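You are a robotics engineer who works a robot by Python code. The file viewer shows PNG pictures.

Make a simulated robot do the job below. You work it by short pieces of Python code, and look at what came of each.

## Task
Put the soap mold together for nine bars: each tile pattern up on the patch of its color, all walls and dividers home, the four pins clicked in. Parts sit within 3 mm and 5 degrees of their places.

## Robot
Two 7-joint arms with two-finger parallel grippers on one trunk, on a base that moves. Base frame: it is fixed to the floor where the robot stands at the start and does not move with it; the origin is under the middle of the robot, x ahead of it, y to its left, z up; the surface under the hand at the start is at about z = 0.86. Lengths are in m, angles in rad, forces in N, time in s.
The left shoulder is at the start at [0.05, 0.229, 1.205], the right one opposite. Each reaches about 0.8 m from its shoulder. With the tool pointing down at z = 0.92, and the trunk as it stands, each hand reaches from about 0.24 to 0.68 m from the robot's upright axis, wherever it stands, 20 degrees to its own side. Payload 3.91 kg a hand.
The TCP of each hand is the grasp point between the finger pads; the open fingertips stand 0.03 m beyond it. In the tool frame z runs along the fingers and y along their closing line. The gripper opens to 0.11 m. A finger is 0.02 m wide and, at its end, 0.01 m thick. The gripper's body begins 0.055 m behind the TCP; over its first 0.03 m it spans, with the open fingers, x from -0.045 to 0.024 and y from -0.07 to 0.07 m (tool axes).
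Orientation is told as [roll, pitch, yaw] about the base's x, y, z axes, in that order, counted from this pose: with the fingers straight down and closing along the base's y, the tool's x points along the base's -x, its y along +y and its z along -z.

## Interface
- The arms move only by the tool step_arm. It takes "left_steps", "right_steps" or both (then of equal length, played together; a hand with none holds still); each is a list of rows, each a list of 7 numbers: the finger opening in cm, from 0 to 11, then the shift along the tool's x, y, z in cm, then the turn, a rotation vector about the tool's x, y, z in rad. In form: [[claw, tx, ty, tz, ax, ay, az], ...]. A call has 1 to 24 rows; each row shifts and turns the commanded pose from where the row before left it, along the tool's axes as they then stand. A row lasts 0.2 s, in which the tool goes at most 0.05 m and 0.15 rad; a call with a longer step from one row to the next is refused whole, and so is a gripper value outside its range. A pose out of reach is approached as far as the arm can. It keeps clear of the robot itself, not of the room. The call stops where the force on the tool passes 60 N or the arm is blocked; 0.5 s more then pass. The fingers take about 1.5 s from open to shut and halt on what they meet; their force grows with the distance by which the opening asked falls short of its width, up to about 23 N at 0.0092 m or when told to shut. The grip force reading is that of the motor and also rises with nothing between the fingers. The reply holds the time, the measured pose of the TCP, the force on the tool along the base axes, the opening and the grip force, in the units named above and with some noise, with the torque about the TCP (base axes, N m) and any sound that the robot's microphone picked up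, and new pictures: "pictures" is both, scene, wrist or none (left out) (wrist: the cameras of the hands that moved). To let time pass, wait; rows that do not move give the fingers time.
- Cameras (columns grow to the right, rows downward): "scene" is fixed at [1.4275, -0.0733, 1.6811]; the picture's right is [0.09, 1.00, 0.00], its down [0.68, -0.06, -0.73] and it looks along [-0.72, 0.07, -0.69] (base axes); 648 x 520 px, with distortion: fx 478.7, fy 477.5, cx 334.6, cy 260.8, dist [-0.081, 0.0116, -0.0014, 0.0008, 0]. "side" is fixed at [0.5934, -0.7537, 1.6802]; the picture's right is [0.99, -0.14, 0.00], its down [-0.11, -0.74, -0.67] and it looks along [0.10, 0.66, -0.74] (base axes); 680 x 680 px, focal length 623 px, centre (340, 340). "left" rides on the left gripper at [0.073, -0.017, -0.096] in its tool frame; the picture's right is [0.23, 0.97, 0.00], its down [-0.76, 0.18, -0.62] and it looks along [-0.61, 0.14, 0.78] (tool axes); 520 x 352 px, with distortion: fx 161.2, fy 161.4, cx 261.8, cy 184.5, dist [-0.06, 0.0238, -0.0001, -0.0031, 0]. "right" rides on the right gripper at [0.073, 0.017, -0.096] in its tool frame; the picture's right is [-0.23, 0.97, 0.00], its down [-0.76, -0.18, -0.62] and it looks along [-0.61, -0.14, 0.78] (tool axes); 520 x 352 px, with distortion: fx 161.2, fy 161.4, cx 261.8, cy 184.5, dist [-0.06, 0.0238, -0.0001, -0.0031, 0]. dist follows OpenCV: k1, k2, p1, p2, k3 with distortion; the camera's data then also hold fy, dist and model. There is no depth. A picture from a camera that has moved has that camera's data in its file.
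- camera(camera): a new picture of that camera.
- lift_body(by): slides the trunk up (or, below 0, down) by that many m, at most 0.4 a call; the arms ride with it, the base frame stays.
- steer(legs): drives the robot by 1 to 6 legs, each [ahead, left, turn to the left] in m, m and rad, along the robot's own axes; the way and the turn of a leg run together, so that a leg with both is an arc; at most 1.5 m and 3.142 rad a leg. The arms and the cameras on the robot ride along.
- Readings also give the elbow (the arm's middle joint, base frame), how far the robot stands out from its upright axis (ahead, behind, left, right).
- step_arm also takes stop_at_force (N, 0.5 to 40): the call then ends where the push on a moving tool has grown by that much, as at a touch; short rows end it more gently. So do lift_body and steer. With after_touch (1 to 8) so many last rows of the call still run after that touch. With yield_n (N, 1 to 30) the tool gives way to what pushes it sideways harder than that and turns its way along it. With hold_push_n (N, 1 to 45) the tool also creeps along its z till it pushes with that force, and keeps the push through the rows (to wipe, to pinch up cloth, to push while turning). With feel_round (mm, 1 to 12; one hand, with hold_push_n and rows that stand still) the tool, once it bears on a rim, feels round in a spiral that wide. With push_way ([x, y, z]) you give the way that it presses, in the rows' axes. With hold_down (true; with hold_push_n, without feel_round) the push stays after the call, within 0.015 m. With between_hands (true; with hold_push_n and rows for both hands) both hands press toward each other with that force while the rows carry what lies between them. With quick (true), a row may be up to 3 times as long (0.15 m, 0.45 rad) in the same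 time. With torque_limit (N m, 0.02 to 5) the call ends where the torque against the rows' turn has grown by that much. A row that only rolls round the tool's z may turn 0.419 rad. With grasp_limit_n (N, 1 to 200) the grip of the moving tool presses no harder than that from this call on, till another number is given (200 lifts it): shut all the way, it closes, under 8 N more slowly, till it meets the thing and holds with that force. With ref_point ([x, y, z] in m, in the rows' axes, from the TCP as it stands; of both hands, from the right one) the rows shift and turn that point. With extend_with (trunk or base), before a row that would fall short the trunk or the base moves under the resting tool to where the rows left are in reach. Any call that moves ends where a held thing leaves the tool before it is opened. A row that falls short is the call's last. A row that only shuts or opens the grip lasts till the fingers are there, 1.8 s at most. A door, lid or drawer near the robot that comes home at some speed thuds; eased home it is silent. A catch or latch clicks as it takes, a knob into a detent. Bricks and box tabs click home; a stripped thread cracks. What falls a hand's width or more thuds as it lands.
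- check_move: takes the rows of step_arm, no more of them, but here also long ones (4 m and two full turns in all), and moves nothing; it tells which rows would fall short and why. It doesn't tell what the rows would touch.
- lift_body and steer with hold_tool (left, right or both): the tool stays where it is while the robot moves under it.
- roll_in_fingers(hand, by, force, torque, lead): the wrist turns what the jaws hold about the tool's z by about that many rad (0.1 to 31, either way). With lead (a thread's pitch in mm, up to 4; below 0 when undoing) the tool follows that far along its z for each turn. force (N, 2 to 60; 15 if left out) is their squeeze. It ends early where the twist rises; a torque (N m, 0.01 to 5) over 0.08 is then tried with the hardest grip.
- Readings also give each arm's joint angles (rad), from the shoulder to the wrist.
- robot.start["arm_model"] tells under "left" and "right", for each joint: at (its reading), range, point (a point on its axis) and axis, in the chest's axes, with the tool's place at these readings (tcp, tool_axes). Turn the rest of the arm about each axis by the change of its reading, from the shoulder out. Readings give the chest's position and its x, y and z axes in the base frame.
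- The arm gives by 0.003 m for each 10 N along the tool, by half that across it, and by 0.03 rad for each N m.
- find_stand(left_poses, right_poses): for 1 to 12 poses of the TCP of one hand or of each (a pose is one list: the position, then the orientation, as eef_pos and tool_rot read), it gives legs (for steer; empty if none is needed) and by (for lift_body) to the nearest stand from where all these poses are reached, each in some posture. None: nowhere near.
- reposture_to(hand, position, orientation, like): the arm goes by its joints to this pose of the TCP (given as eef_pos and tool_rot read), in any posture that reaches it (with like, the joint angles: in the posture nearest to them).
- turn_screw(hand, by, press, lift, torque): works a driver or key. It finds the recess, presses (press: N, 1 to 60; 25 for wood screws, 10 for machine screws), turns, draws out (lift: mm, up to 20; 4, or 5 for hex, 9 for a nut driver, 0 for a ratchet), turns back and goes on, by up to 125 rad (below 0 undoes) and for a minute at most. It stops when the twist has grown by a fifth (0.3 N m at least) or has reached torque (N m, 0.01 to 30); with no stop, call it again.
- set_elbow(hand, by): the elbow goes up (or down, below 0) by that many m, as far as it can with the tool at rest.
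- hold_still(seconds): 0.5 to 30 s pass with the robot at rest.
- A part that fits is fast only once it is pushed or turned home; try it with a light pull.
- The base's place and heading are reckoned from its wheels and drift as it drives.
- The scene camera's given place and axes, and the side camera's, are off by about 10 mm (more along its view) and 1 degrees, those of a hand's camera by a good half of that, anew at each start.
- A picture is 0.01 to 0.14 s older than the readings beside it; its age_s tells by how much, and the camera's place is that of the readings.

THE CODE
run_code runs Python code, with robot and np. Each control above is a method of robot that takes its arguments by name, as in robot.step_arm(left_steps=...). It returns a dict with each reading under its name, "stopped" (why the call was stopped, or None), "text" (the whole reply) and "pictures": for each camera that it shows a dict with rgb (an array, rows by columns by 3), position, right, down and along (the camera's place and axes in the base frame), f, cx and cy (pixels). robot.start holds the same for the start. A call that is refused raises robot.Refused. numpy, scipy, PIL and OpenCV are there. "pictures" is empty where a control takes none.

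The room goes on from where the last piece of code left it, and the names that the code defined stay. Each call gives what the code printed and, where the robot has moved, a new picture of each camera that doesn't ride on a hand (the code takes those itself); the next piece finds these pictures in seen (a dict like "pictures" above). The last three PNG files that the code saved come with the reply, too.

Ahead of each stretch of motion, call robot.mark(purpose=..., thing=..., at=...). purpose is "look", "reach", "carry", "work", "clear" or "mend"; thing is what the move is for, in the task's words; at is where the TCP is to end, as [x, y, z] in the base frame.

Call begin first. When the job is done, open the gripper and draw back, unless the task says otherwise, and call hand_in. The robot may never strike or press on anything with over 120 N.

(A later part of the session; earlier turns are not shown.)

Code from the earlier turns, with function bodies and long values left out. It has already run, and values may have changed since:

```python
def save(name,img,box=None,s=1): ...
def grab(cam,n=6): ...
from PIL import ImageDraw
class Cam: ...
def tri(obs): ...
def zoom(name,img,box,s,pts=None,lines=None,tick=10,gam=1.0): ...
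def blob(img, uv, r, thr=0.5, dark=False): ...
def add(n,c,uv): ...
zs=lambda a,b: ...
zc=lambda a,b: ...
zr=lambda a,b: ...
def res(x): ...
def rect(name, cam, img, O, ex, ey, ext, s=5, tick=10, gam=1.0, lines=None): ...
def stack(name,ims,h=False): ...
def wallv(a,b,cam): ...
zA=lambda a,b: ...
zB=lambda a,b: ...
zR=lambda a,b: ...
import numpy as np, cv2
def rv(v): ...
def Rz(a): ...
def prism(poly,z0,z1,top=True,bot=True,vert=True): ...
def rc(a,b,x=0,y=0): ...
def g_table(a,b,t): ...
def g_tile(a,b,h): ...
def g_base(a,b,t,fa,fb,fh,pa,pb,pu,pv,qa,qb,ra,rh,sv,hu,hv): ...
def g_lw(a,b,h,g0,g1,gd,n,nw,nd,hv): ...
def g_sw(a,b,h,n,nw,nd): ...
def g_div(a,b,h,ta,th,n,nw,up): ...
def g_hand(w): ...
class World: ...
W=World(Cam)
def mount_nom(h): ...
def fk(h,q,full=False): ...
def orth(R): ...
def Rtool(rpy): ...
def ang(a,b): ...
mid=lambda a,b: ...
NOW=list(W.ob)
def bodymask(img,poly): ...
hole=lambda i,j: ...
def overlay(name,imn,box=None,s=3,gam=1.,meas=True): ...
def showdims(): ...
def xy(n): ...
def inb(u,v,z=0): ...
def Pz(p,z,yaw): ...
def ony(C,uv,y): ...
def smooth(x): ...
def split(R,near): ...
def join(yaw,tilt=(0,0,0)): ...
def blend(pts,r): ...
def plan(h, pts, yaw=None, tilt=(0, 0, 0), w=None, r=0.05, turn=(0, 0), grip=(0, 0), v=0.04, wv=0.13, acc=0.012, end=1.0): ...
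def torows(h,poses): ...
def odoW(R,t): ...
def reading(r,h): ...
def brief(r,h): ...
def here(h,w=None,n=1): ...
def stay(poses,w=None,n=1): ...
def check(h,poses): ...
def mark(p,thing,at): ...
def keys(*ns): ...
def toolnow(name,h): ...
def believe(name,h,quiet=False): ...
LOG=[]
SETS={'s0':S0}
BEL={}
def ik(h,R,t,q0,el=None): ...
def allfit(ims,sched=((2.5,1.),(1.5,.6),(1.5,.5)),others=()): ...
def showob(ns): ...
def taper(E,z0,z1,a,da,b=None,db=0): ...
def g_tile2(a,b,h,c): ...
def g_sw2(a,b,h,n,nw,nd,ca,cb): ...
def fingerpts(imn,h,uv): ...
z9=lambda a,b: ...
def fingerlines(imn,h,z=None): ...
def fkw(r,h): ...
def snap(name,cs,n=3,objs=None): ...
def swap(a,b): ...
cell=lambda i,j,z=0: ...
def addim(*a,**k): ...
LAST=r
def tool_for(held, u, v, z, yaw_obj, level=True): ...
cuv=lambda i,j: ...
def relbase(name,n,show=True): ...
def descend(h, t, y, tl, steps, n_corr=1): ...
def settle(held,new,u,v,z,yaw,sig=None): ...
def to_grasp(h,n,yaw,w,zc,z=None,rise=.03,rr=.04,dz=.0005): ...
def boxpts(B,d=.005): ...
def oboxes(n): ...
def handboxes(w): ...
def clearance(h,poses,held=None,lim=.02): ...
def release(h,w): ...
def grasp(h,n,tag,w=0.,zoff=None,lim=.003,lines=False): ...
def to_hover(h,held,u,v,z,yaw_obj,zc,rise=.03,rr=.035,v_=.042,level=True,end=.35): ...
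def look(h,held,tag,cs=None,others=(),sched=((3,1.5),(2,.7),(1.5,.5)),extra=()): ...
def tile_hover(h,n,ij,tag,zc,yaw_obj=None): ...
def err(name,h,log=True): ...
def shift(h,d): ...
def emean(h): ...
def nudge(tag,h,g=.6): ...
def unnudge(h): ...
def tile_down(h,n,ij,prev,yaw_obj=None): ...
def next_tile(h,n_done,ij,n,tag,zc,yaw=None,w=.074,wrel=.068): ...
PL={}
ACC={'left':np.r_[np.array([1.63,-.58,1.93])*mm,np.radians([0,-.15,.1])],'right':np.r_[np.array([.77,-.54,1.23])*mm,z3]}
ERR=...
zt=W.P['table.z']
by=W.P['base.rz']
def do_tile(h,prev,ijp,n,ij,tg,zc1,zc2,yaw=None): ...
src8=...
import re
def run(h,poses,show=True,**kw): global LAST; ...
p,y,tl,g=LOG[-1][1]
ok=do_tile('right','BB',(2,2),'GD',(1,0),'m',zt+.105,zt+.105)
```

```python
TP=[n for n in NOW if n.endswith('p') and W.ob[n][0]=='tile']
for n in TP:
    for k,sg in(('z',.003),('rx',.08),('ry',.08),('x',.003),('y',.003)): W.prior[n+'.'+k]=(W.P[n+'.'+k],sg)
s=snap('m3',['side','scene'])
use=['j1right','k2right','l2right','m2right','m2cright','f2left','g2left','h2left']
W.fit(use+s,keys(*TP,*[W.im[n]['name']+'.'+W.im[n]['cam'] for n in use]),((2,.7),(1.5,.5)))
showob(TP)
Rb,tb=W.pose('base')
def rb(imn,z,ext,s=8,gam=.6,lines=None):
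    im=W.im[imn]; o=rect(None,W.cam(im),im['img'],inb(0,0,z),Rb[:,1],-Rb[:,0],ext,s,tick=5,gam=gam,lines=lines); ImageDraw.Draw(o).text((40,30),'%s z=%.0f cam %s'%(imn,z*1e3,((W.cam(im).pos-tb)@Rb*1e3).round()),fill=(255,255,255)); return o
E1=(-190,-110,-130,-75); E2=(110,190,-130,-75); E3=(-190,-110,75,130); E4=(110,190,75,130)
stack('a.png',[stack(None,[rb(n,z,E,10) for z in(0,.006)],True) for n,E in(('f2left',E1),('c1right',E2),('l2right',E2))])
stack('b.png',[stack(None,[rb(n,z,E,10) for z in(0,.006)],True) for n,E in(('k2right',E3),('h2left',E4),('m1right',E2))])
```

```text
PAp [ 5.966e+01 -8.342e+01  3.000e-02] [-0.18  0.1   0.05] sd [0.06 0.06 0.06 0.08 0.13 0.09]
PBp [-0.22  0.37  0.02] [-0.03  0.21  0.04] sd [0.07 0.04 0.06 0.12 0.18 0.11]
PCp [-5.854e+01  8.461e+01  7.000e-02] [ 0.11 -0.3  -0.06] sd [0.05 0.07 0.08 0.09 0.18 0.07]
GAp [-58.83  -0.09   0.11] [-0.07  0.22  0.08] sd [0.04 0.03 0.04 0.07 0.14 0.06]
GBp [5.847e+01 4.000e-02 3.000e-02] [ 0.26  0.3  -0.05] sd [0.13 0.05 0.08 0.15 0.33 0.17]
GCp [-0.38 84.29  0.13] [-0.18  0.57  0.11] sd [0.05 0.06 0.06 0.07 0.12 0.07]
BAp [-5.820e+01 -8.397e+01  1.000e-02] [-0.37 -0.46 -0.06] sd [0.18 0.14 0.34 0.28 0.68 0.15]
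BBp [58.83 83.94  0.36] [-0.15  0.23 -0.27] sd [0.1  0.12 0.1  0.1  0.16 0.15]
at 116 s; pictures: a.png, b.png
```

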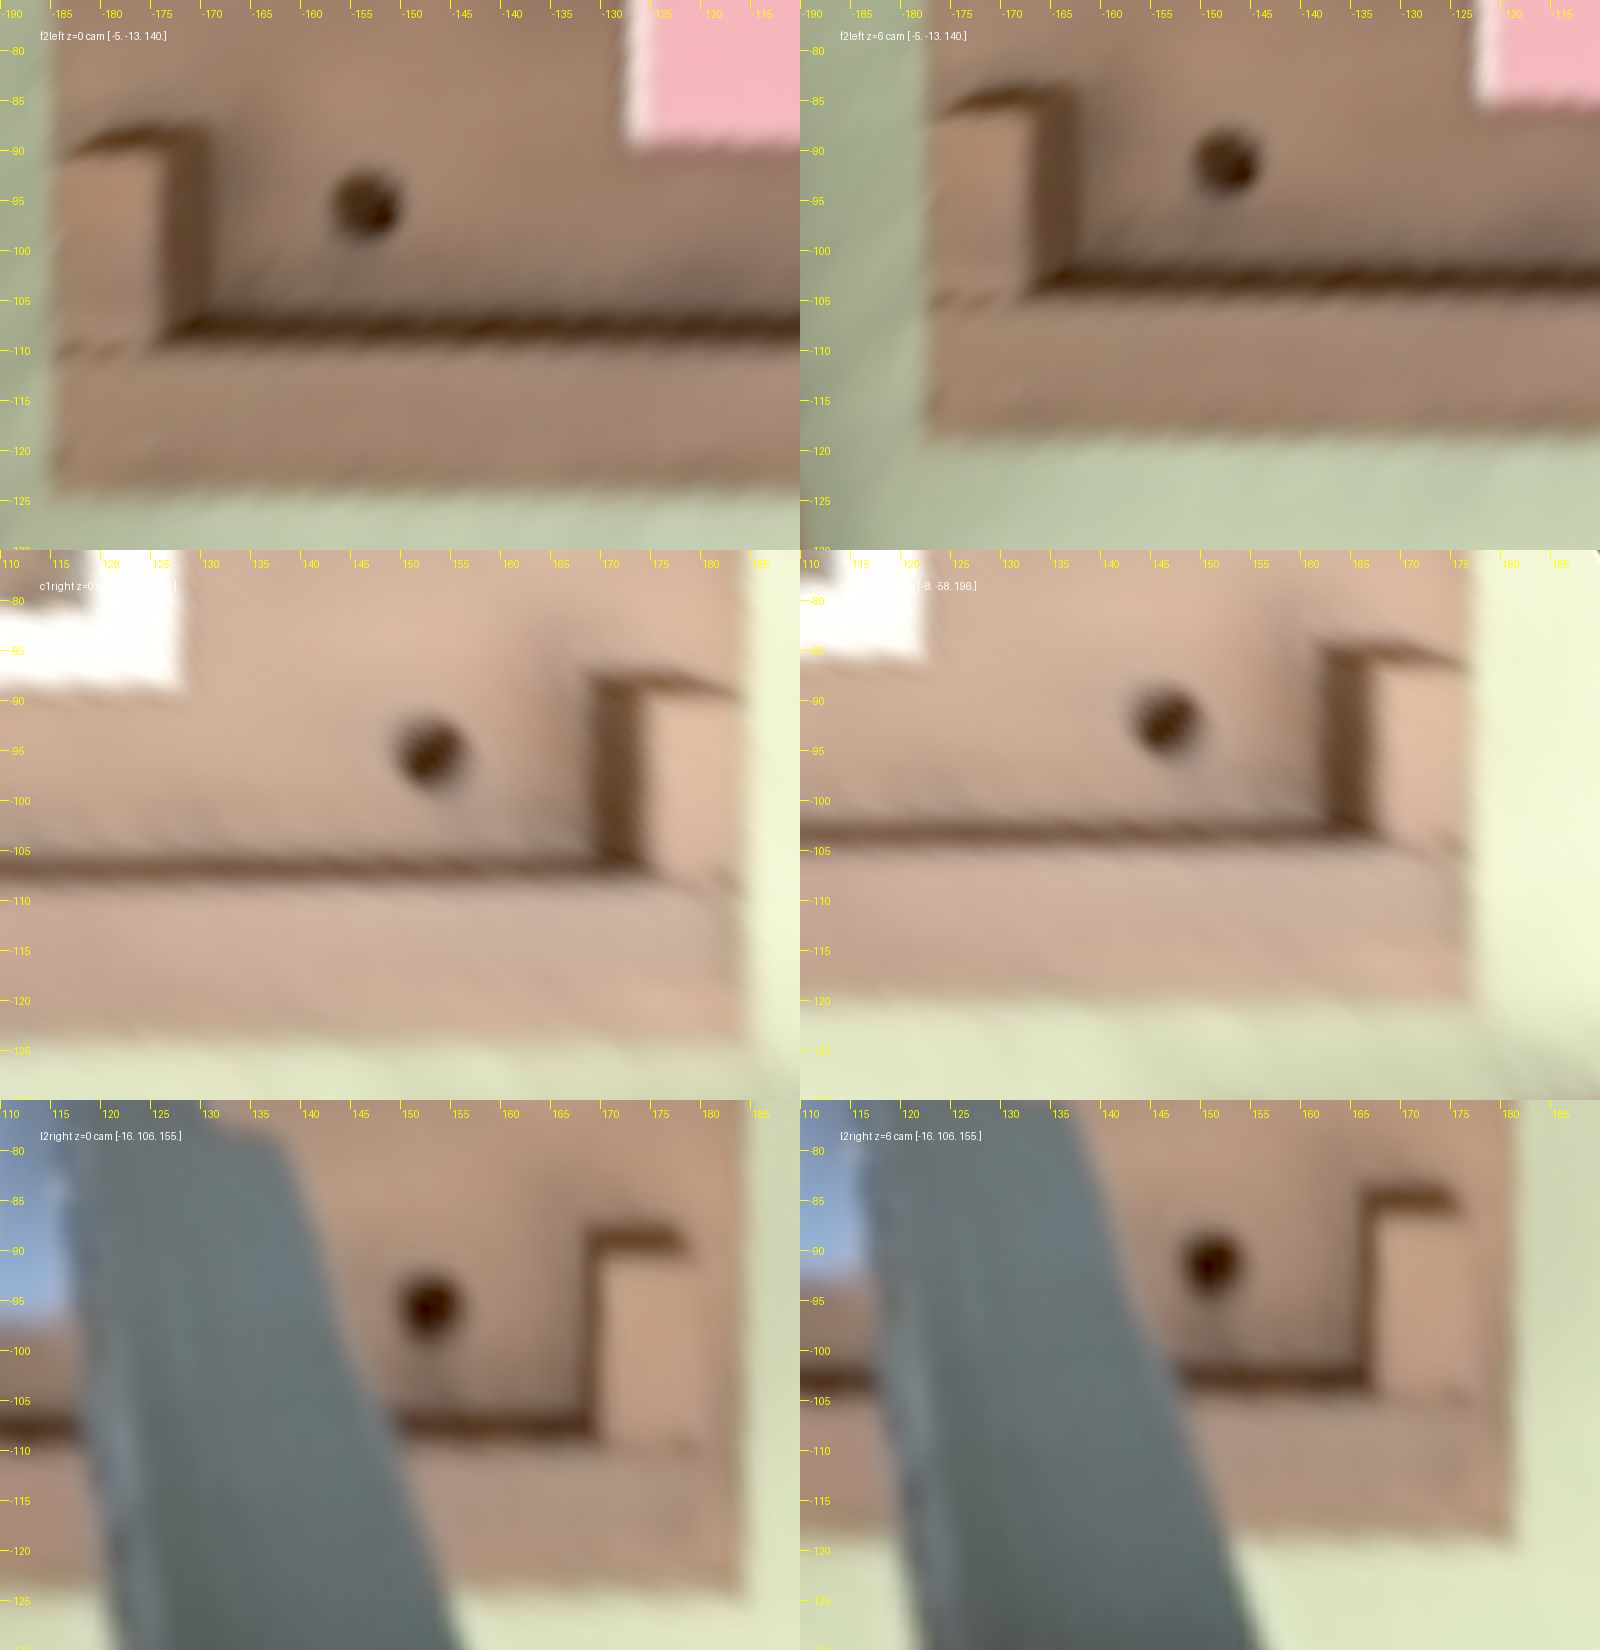

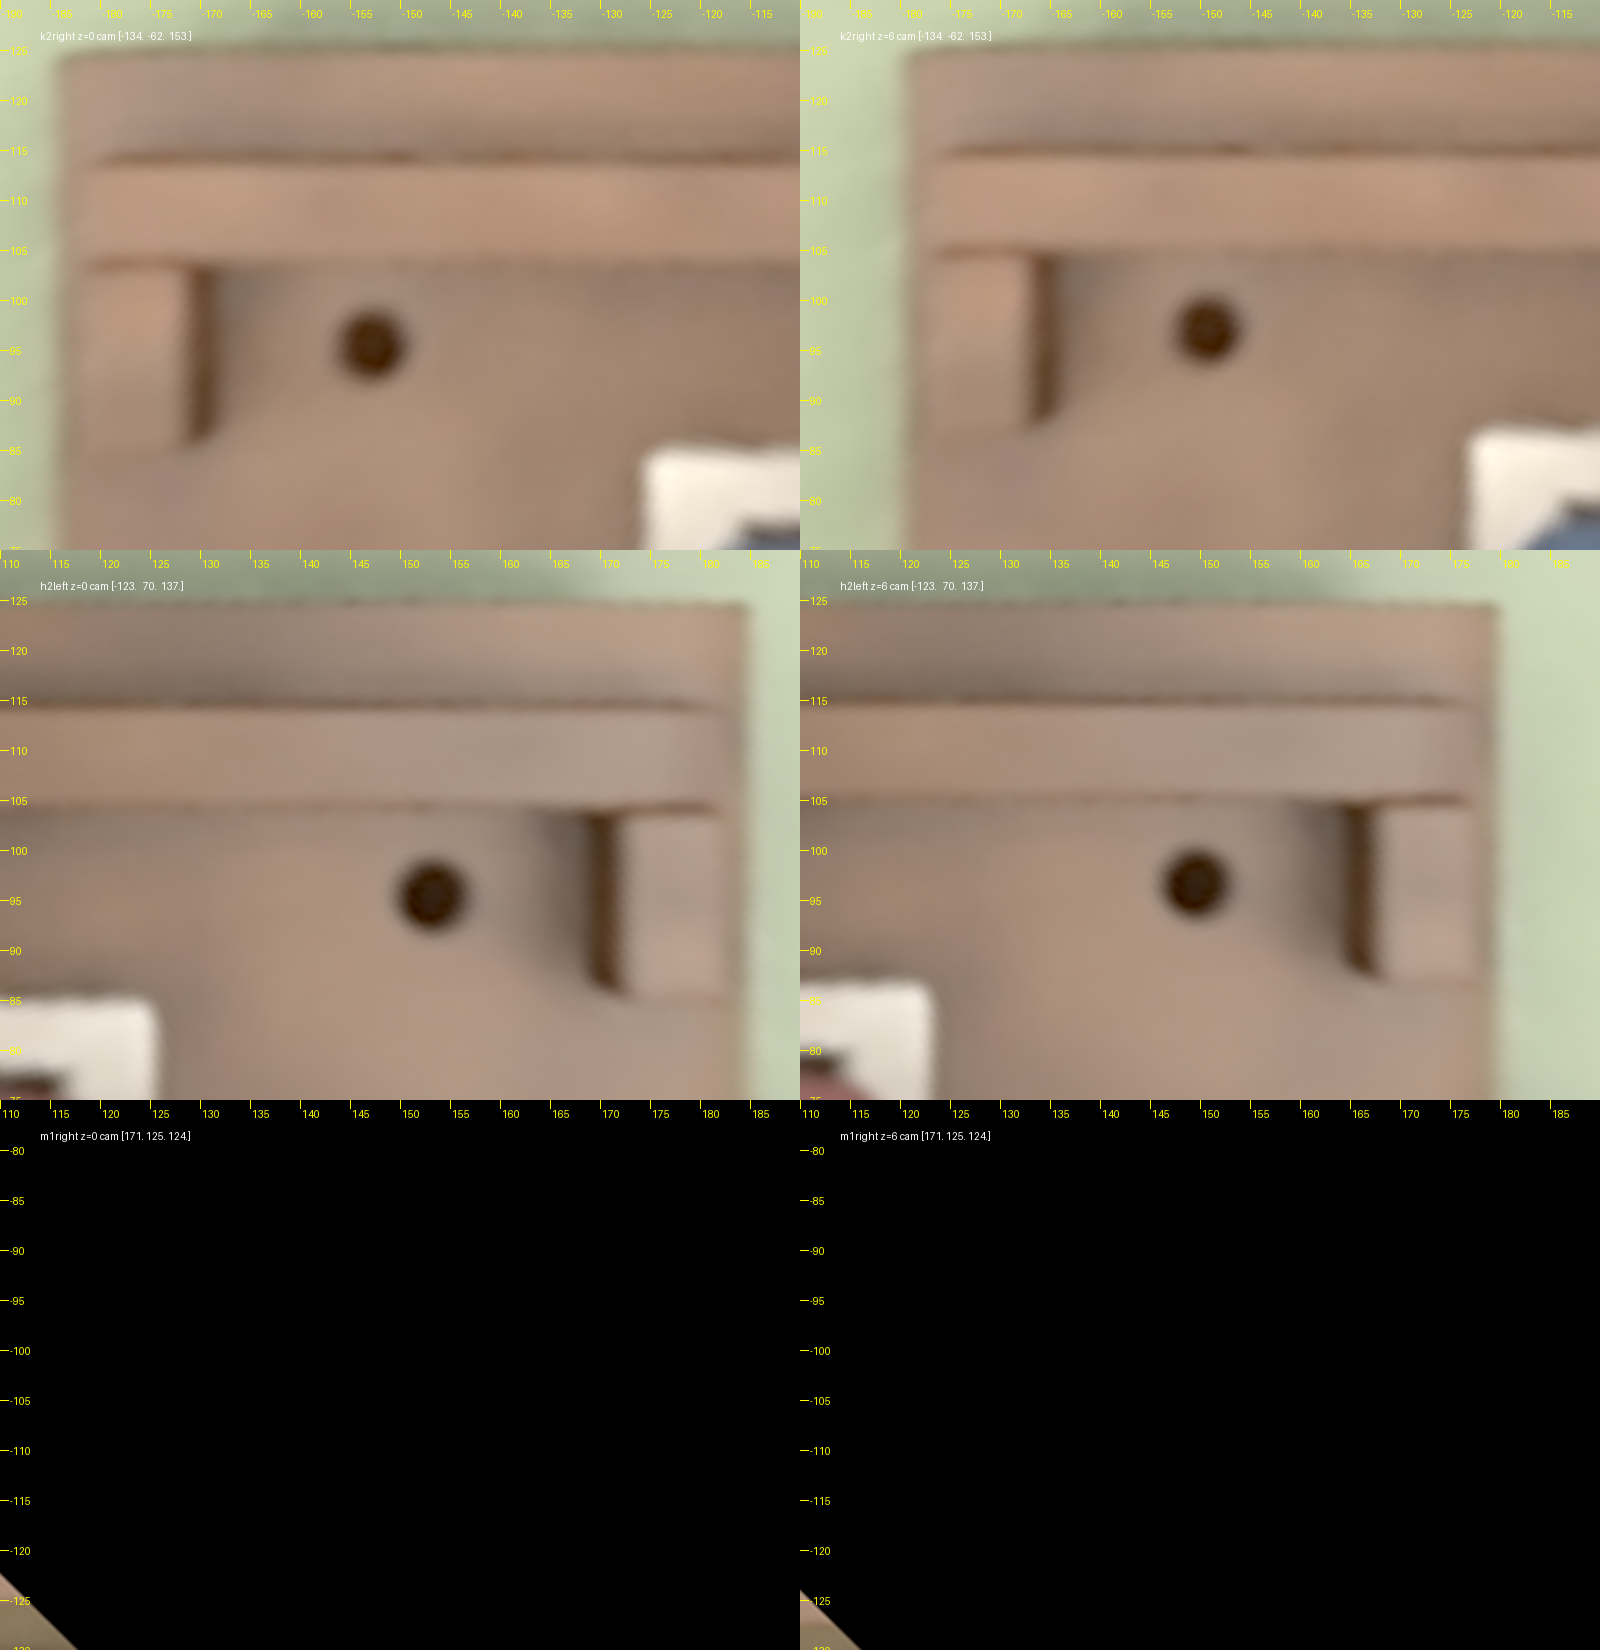

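```python
W.P['B.ra']=.1055; W.P['B.rh']=.005; W.P['B.sv']=.1682
for k in('B.ra','B.rh','B.sv'): W.prior.pop(k)
mark('clear','green tile',BEL['right']['t']+[0,0,.04])
settle('GDh','GDp',*PL['GD'],sig=[.002,.002,.002,.05,.05,.03]); release('right',.068); unnudge('right')
p=to_grasp('right','LW1',W.P['LW1.rz'],.036,zt+.125,z=zt+.056); c=clearance('right',p,lim=.015); check('right',p)
mark('reach','long wall',p[-1][0]); r=run('right',stay(p))
grasp('right','LW1','n1')
overlay('a.png','n1right',None,3)
```

```text
clearance (row:mm): {'hand-base': '0:6', 'hand-PBp': '0:9 1:13', 'hand-GDp': '0:3 1:9', 'hand-LW1': '8:9 9:9 10:9 11:9'}
12 rows: every row is in reach
t=119.4 right stopped: None pos [ 643.2 -368.7  915.1] yaw -2.71 tilt [-0.11  0.06] F [-0.7, 0.1, -0.8] Tq [0.0, 0.0, 0.02] w 0.0354 grip 0.1 q [1.253, 1.51, -1.621, 2.169, -1.803, 1.283, -2.398] elbow [0.4101, -0.5383, 1.1959] chest [0.3191, -0.0027, 1.2071]
   > right joints allow a turn about the tool's z of: [5.411, -0.524]
seen - commanded [-0.83 -1.31  0.61] [-0.17  0.04 -0.2 ]  seen - read [1.24 0.31 0.26] [-0.1  -0.03  0.09]
n1right 1071 edges med 0.18 px; table:131/0.11 base:436/0.18 PAp:65/0.15 PBp:5/0.22 GBp:52/0.28 GDp:99/0.44 BAp:48/0.18 LW1:235/0.16
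LW1 in hand [  0.8   1.5 -56.6] yaw 0.2
t=120.2 right stopped: None pos [ 645.5 -367.5  915.6] yaw -2.71 tilt [-0.06  0.06] F [1.2, 1.7, 1.5] Tq [0.1, 0.02, -0.03] w 0.018 grip 23.0 q [1.253, 1.508, -1.621, 2.169, -1.801, 1.283, -2.398] elbow [0.4064, -0.5393, 1.1953] chest [0.3191, -0.0026, 1.2071]
   > right joints allow a turn about the tool's z of: [5.411, -0.524]
at 120 s; pictures: scene, side, a.png
```

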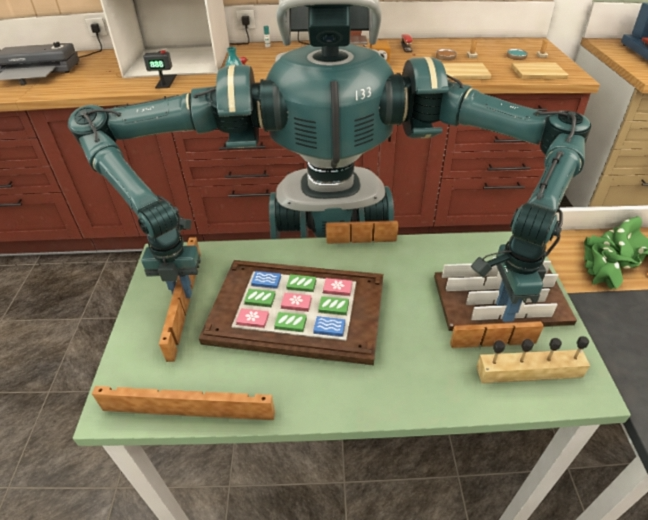

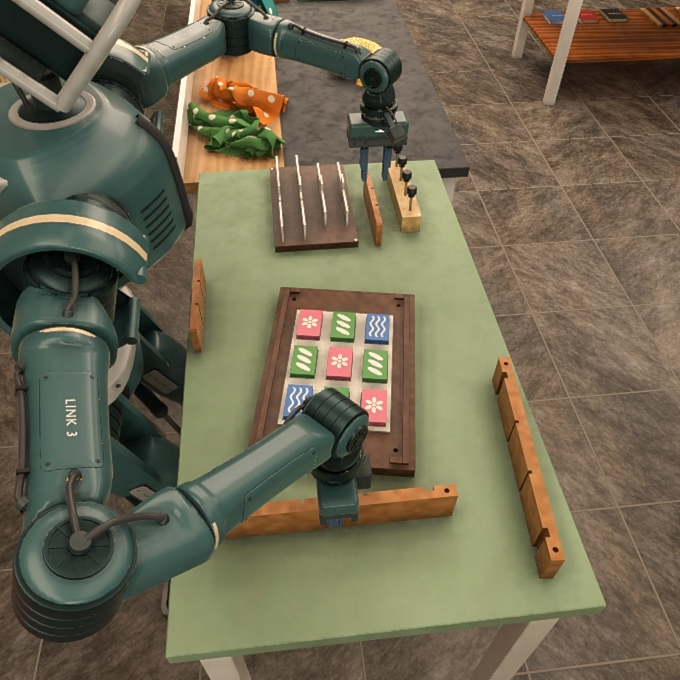

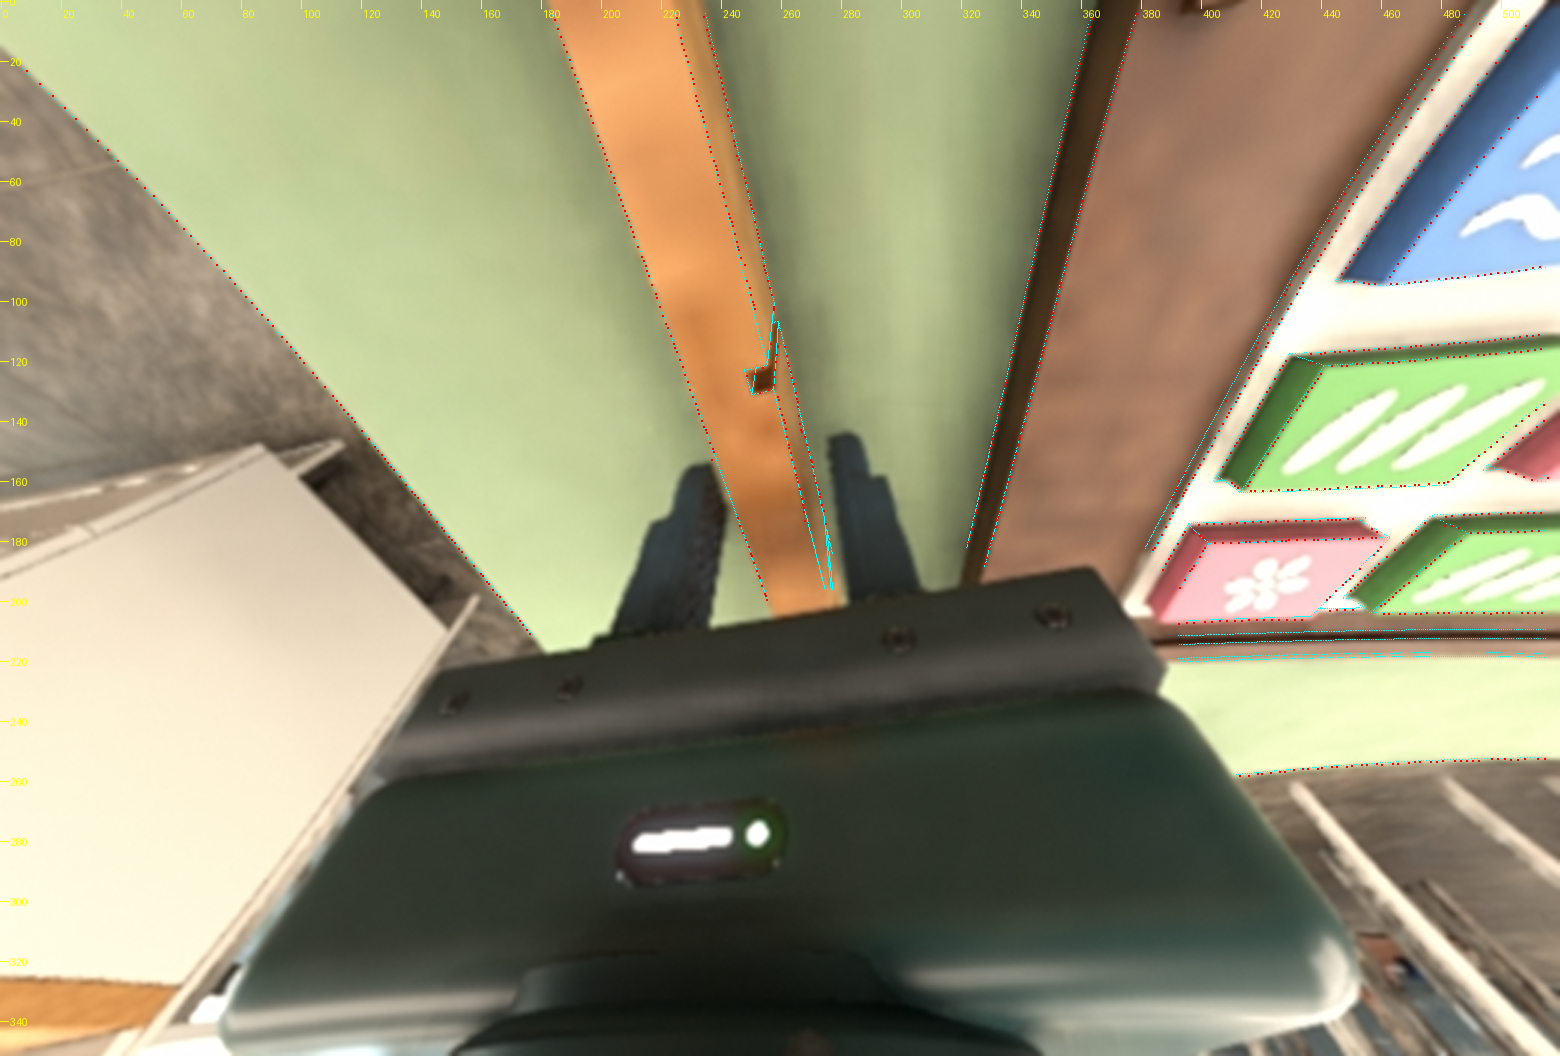

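```python
HU=.09565
t,y,tl=tool_for('LW1h',-HU,0,.013,by-np.pi/2); b=BEL['right']['t']; zc=zt+.056+.072
p=plan('right',[[b[0],b[1],zc],[t[0]+.03,t[1]-.1,zc],[t[0],t[1],zc],t],y,tl,r=[.03,.08,.018],turn=(.05,.045),v=.035,wv=.115,end=.3)
c=clearance('right',p,'LW1h',.025); check('right',p); print(np.degrees(y))
ends=np.array([[q[0]+Rz(q[1])@[s_*.167,0,0] for s_ in(-1,1)] for q in p]); print(ends[:,:,0].min())
```

```text
clearance (row:mm): {'held-table': '0:3 1:16', 'held-PCp': '20:19 21:11 22:8 23:8', 'held-GAp': '20:18 21:11 22:8 23:8', 'held-BAp': '20:19 21:11 22:9 23:9', 'held-base': '21:16 22:10 23:8'}
24 rows: every row is in reach
-103.20474481466972
0.47877853654300573
at 120 s; pictures: scene, side
```

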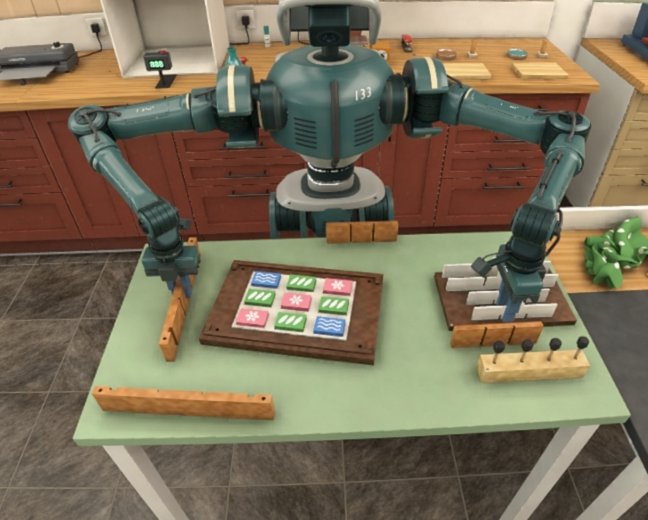

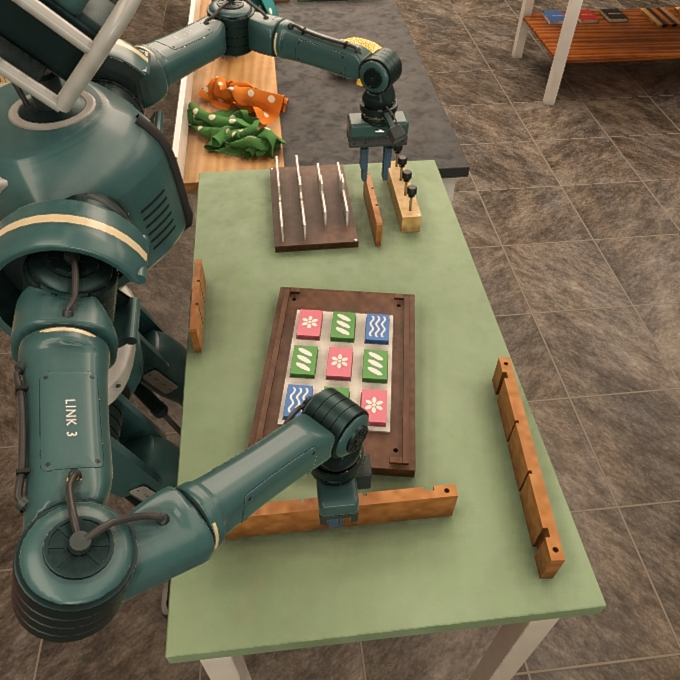

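```python
mark('carry','long wall',t-[0,0,.013])
r=run('right',stay(p,n=2))
for k,sg in(('x',.003),('z',.002),('ry',.05)): W.prior['LW1h.'+k]=(W.P['LW1h.'+k],sg)
look('right','LW1h','n2',['right','side','scene'],sched=((4,2.5),(3,1.5),(2,.7),(1.5,.5)))
W.report('n2side'); W.report('n2scene')
overlay('a.png','n2right',None,3); overlay('b.png','n2scene',(200,220,400,330),8); overlay('c.png','n2side',(230,250,340,470),7)
```

```text
t=125.9 right stopped: None pos [598.  -85.1 950.4] yaw -103.26 tilt [0.11 0.11] F [-0.4, -0.9, -3.0] Tq [-0.01, 0.01, 0.01] w 0.018 grip 23.2 q [1.337, 0.592, -1.611, 2.347, -1.833, 1.585, 0.419] elbow [0.6301, -0.3876, 1.1383] chest [0.318, -0.0029, 1.2038]
   > right joints allow a turn about the tool's z of: [2.618, -3.491]
seen - commanded [ 0.61  0.52 -0.45] [ 0.16 -0.08  0.  ]  seen - read [ 2.7   0.13 -0.61] [0.03 0.08 0.03]
n2right 1152 edges med 0.15 px; table:73/0.18 base:248/0.11 PAp:45/0.10 PBp:77/0.08 PCp:29/0.12 GAp:50/0.24 GBp:86/0.12 GCp:56/0.18 GDp:26/0.18 BAp:14/0.10 BBp:53/0.36 LW1h:119/0.08 LW2:81/0.13 SW1:195/0.29
LW1h [  0.62  -0.53 -55.68] [-0.41  0.09  0.01] sd [0.12 0.12 0.17 0.08 0.09 0.07]
LW1h in base (mm) [-95.66   0.99  13.48] yaw -89.99 tilt about u,v [0.27 0.37]
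n2side 1556 edges med 0.10 px; table:735/0.14 base:201/0.12 GBp:10/0.15 GCp:5/0.13 BBp:17/0.11 LW2:329/0.05 SW1:16/0.08 SW2:77/0.06 rack:89/0.13 block:77/0.07
n2scene 1836 edges med 0.11 px; table:703/0.15 base:264/0.08 PAp:20/0.15 PBp:27/0.10 PCp:23/0.08 GAp:15/0.11 GBp:27/0.11 GCp:26/0.12 GDp:21/0.16 BAp:14/0.24 BBp:26/0.08 LW1h:119/0.09 LW2:229/0.10 SW1:61/0.12 SW2:86/0.08 rack:42/0.07 block:133/0.14
at 126 s; pictures: scene, side, a.png, b.png, c.png
```

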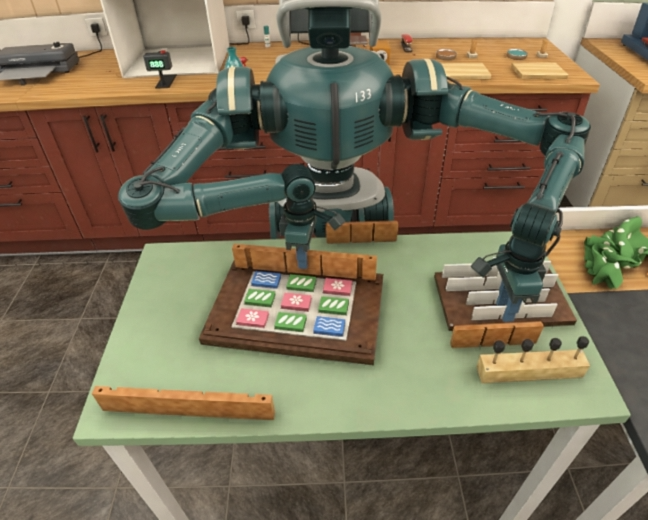

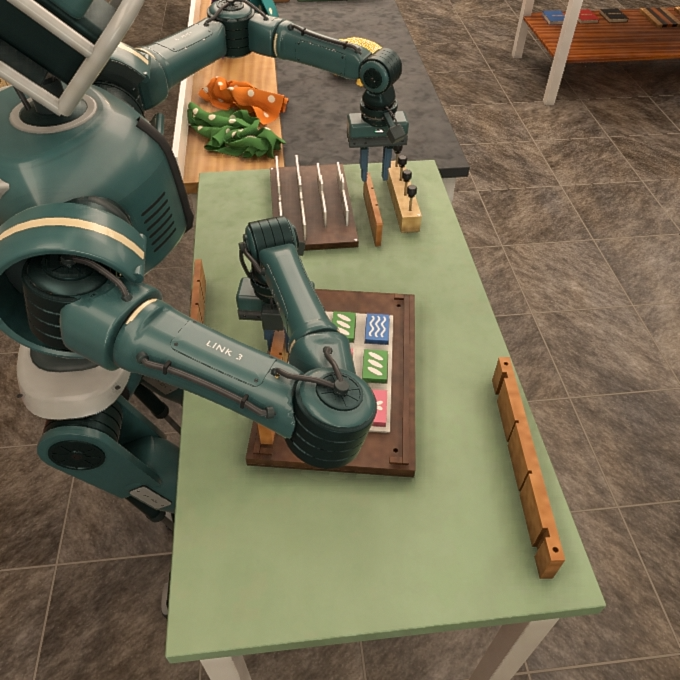

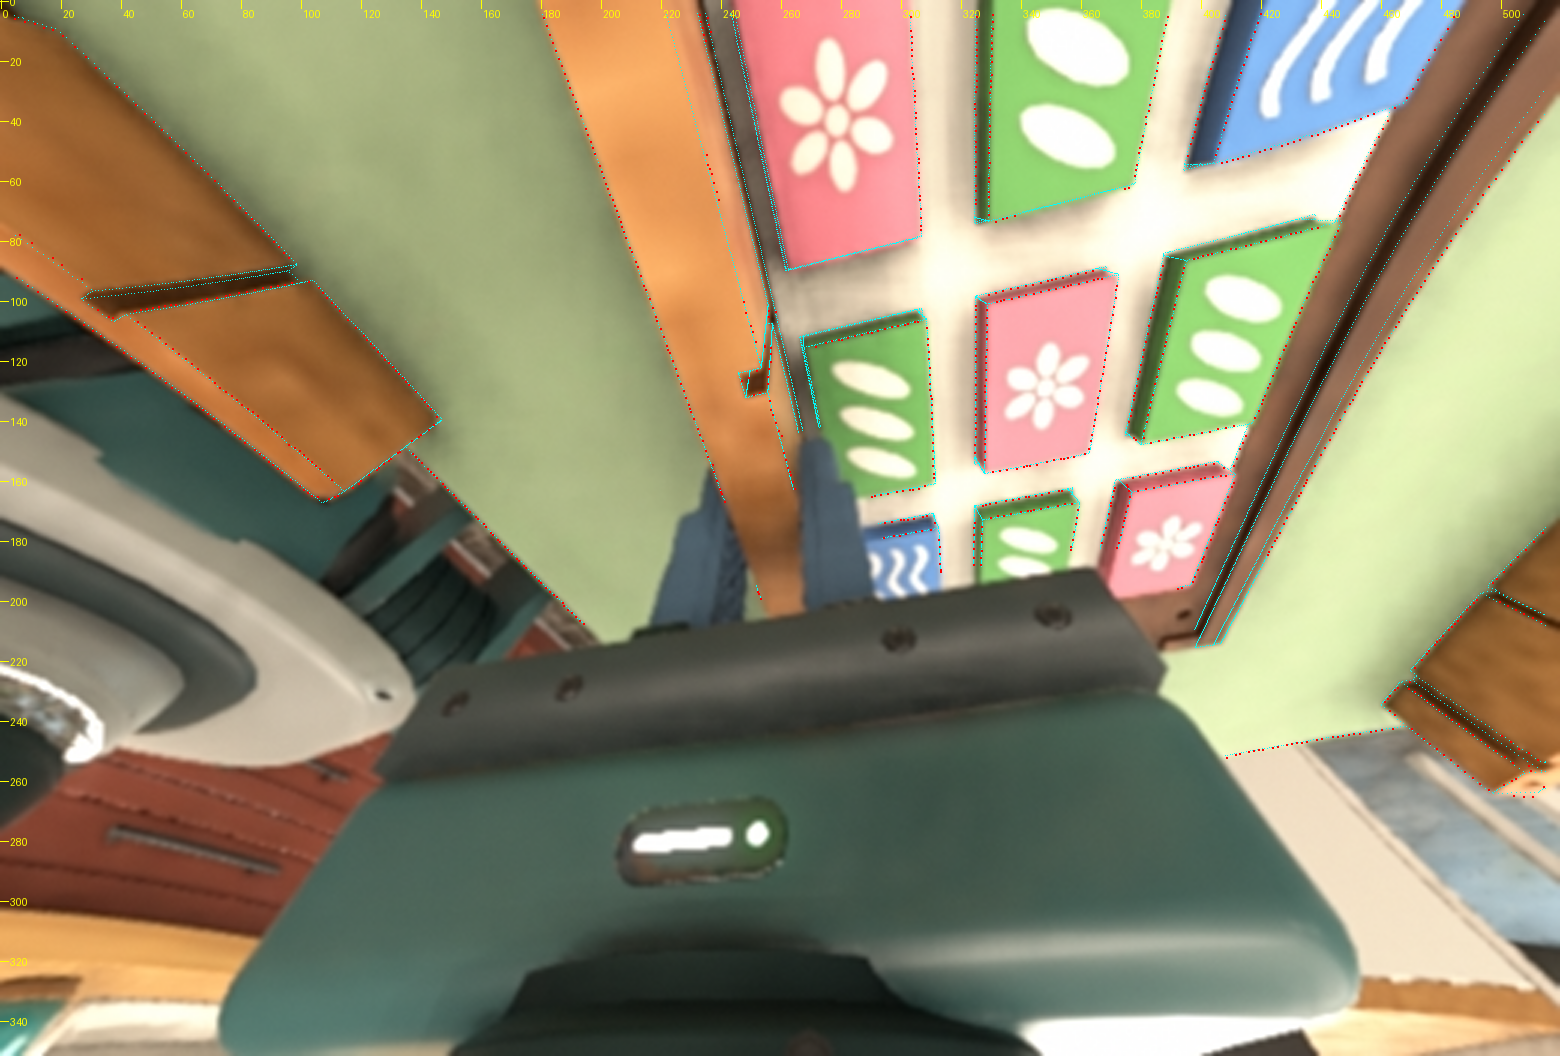

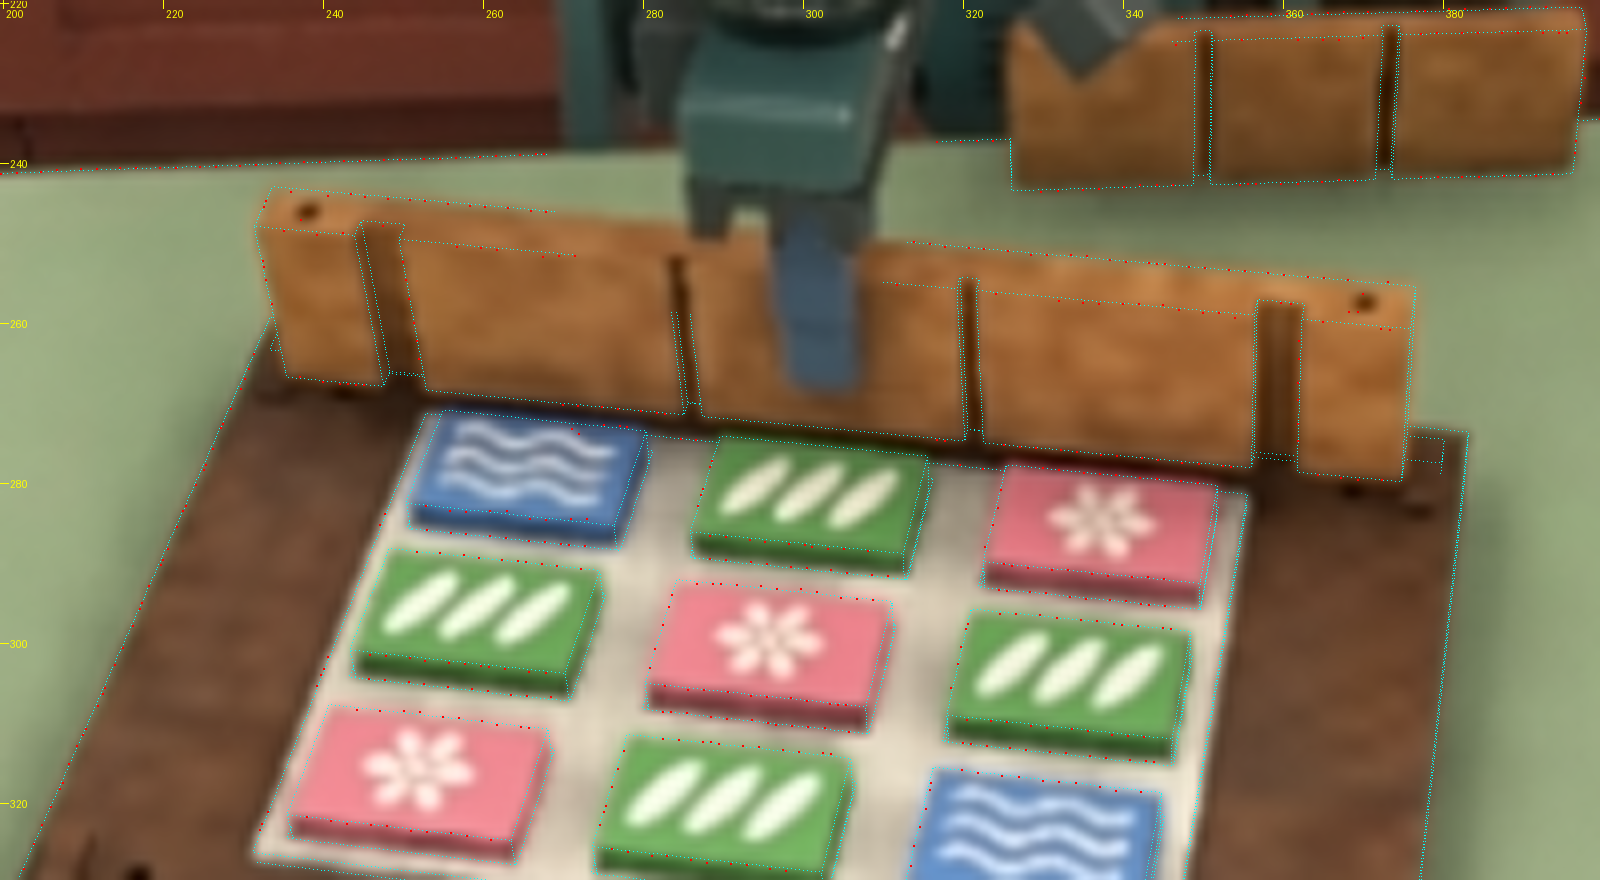

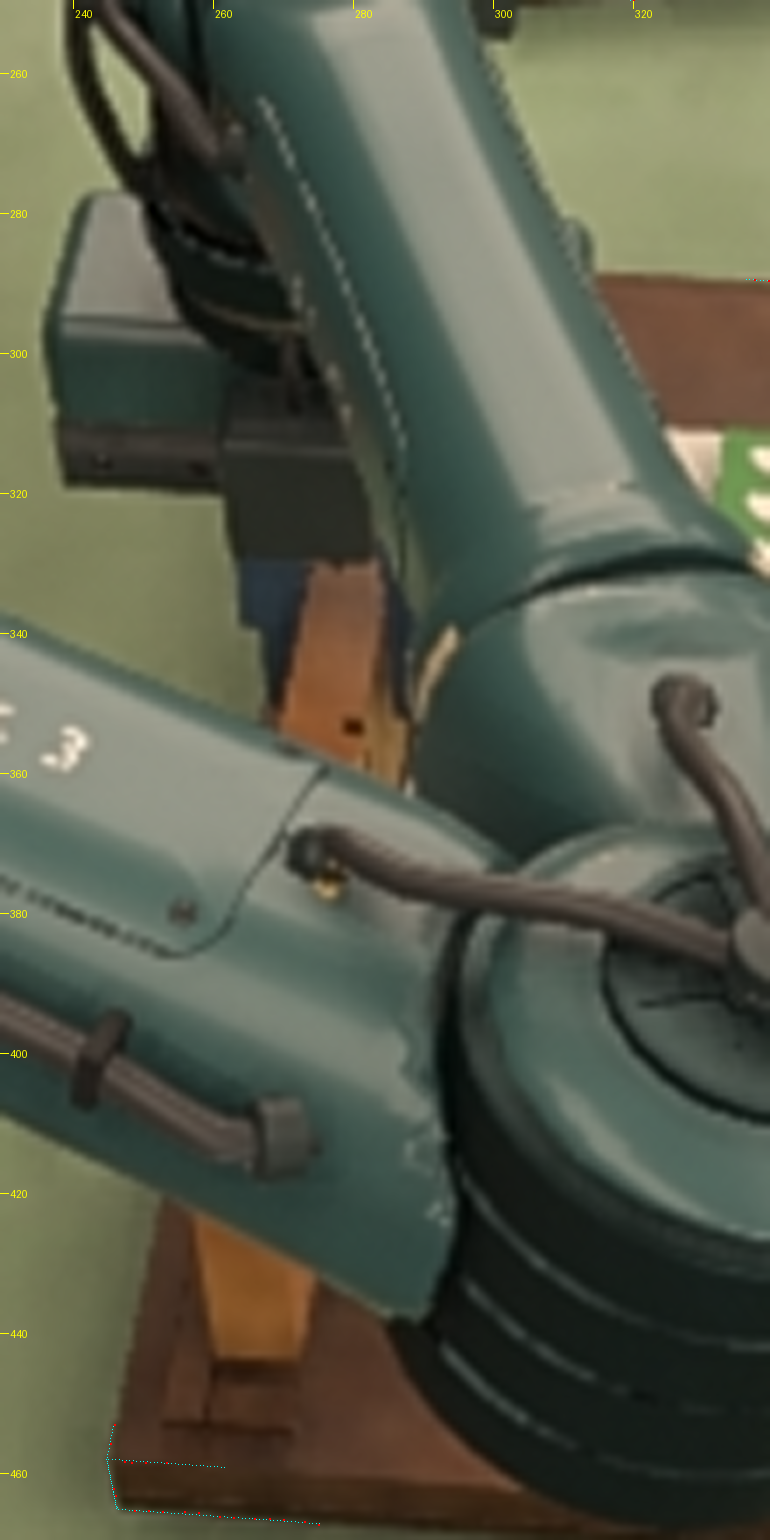

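```python
src9=r'''
def lower(h,held,u,v,z,yaw_obj,prev,steps,g=.65,still=1,level=False,n_corr=1,**kw):
    if prev: nudge(prev,h,g)
    t,y,tl=tool_for(held,u,v,z,yaw_obj,level)
    return run(h,stay(descend(h,t,y,tl,steps,n_corr),n=still),**kw)
def ends(tag,held,a):
    im=W.im[SETS[tag][0]]; R,t=W.pose(held,im); Rb_,tb=W.pose('base')
    print('  lower ends in base:',[((R@[s*a,0,0]+t-tb)@Rb_*1e3).round(2).tolist() for s in(-1,1)])
'''
exec(src9)
yo=by-np.pi/2
r=lower('right','LW1h',-HU,0,.0078,yo,'n2',[2,2,1.5],level=True,show=False)
l,yw,tl=look('right','LW1h','n3',['right','scene'],others=SETS['n2']); ends('n3','LW1h',.166)
if abs(l[0]+HU)<.0012 and abs(l[1])<.0015:
    r=lower('right','LW1h',-HU,0,-.0003,yo,'n3',[.4,.6,1,1.2,1.4,1.4,1.2,.8],g=.7,still=2,level=True,stop_at_force=6)
    l,yw,tl=look('right','LW1h','n4',['right','scene']); ends('n4','LW1h',.166)
```

```text
seen - commanded [ 0.65  0.04 -0.04] [ 0.16 -0.11  0.02]  seen - read [1.   0.72 0.04] [ 0.    0.04 -0.  ]
n3right 1061 edges med 0.15 px; table:55/0.22 base:240/0.09 PAp:47/0.13 PBp:82/0.09 PCp:29/0.28 GAp:49/0.18 GBp:94/0.13 GCp:61/0.15 GDp:26/0.15 BAp:14/0.09 BBp:52/0.44 LW1h:47/0.24 LW2:70/0.14 SW1:195/0.28
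LW1h [  0.6   -0.5  -55.62] [-0.41  0.07  0.03] sd [0.09 0.1  0.13 0.08 0.07 0.05]
LW1h in base (mm) [-94.93   0.38   7.82] yaw -89.96 tilt about u,v [0.25 0.34]
  lower ends in base: [[-95.04, 166.38, 8.53], [-94.82, -165.62, 7.1]]
t=128.9 right stopped: stopped in row 7 (right hand): the force on the tool changed by as much as was asked; the commanded pose now lies on the row's line, as far along as the tool got pos [599.8 -85.1 940.9] yaw -103.26 tilt [0.11 0.  ] F [-0.9, -0.8, -0.4] Tq [0.17, -0.01, -0.04] w 0.018 grip 23.4 q [1.316, 0.588, -1.646, 2.334, -1.876, 1.564, 0.415] elbow [0.6299, -0.3848, 1.1392] chest [0.3187, -0.0029, 1.2068]
   > right joints allow a turn about the tool's z of: [2.793, -3.491]
   > stopped in row 7 (right hand): the force on the tool changed by as much as was asked; the commanded pose now lies on the row's line, as far along as the tool got
seen - commanded [ 0.03  0.85 -0.87] [ 0.   -0.07  0.05]  seen - read [ 1.08  0.22 -0.83] [0.01 0.07 0.03]
n4right 1079 edges med 0.17 px; table:62/0.20 base:228/0.10 PAp:44/0.12 PBp:81/0.12 PCp:29/0.11 GAp:51/0.21 GBp:103/0.14 GCp:71/0.17 GDp:25/0.19 BAp:14/0.08 BBp:51/0.50 LW1h:48/0.22 LW2:72/0.15 SW1:200/0.30
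LW1h [-3.000e-02 -4.800e-01 -5.567e+01] [-0.43  0.93  0.04] sd [0.14 0.15 0.23 0.15 0.11 0.09]
LW1h in base (mm) [-95.73   1.48   3.73] yaw -89.94 tilt about u,v [0.95 0.35]
  lower ends in base: [[-95.92, 167.46, 6.48], [-95.54, -164.5, 0.98]]
at 129 s; pictures: scene, side
```

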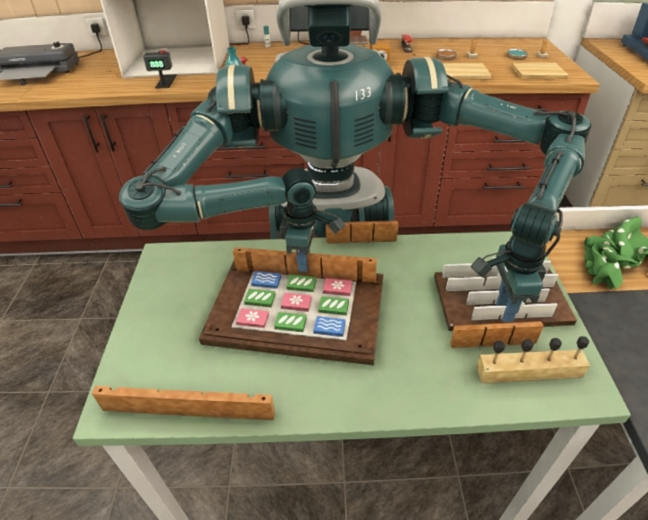

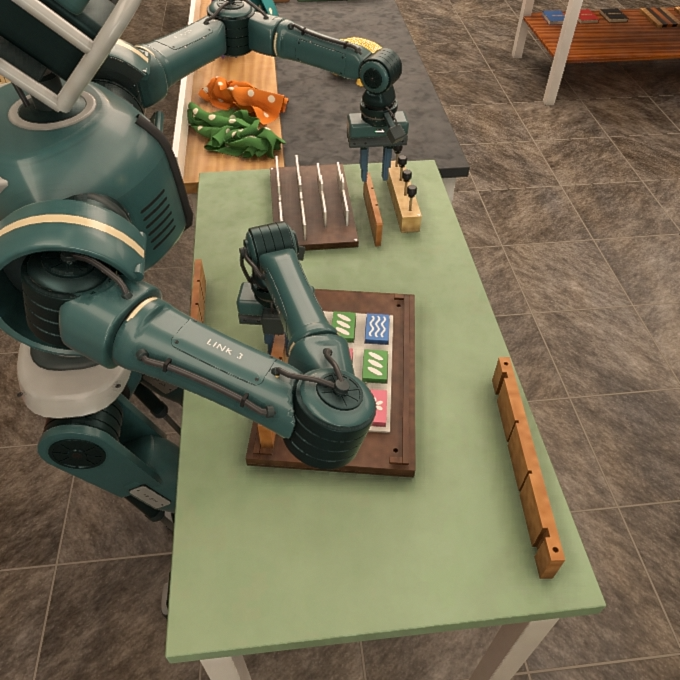

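```python
for k in('rx',): W.P['LW1h.'+k]*=.5
believe('n4','right',True); ACCsave=ACC['right'].copy()
b=BEL['right']; y0,t0=split(b['R'],b['yaw']); dv=W.pose('base')[0][:,1]
p1=[(b['t']-dv*d,y0,t0,0.) for d in(.0009,.0018,.0018)]
r=run('right',p1)
l,yw,tl=look('right','LW1h','n5',['right','scene']); ends('n5','LW1h',.166)
overlay('b.png','n5scene',(215,230,395,300),9,gam=.7)
```

```text
t=129.6 right stopped: None pos [599.9 -86.8 939.4] yaw -103.15 tilt [ 0.06 -0.29] F [1.1, 0.4, -2.9] Tq [0.1, -0.04, -0.01] w 0.018 grip 23.1 q [1.314, 0.593, -1.649, 2.335, -1.878, 1.566, 0.414] elbow [0.6301, -0.3877, 1.1396] chest [0.3189, -0.0028, 1.2069]
   > right joints allow a turn about the tool's z of: [2.793, -3.491]
seen - commanded [ 0.34 -0.02 -0.96] [-0.22  0.03  0.02]  seen - read [ 0.96  0.26 -0.19] [ 0.08  0.   -0.04]
n5right 1066 edges med 0.16 px; table:61/0.16 base:242/0.10 PAp:44/0.08 PBp:83/0.12 PCp:30/0.14 GAp:51/0.14 GBp:97/0.15 GCp:61/0.17 GDp:26/0.20 BAp:15/0.09 BBp:49/0.49 LW1h:44/0.14 LW2:73/0.15 SW1:190/0.30
LW1h [ -0.3   -0.15 -55.5 ] [-0.12  1.09  0.02] sd [0.14 0.21 0.23 0.2  0.1  0.08]
LW1h in base (mm) [-95.05  -0.21   2.95] yaw -89.93 tilt about u,v [0.89 0.03]
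  lower ends in base: [[-95.24, 165.77, 5.51], [-94.85, -166.19, 0.38]]
at 130 s; pictures: scene, side, b.png
```

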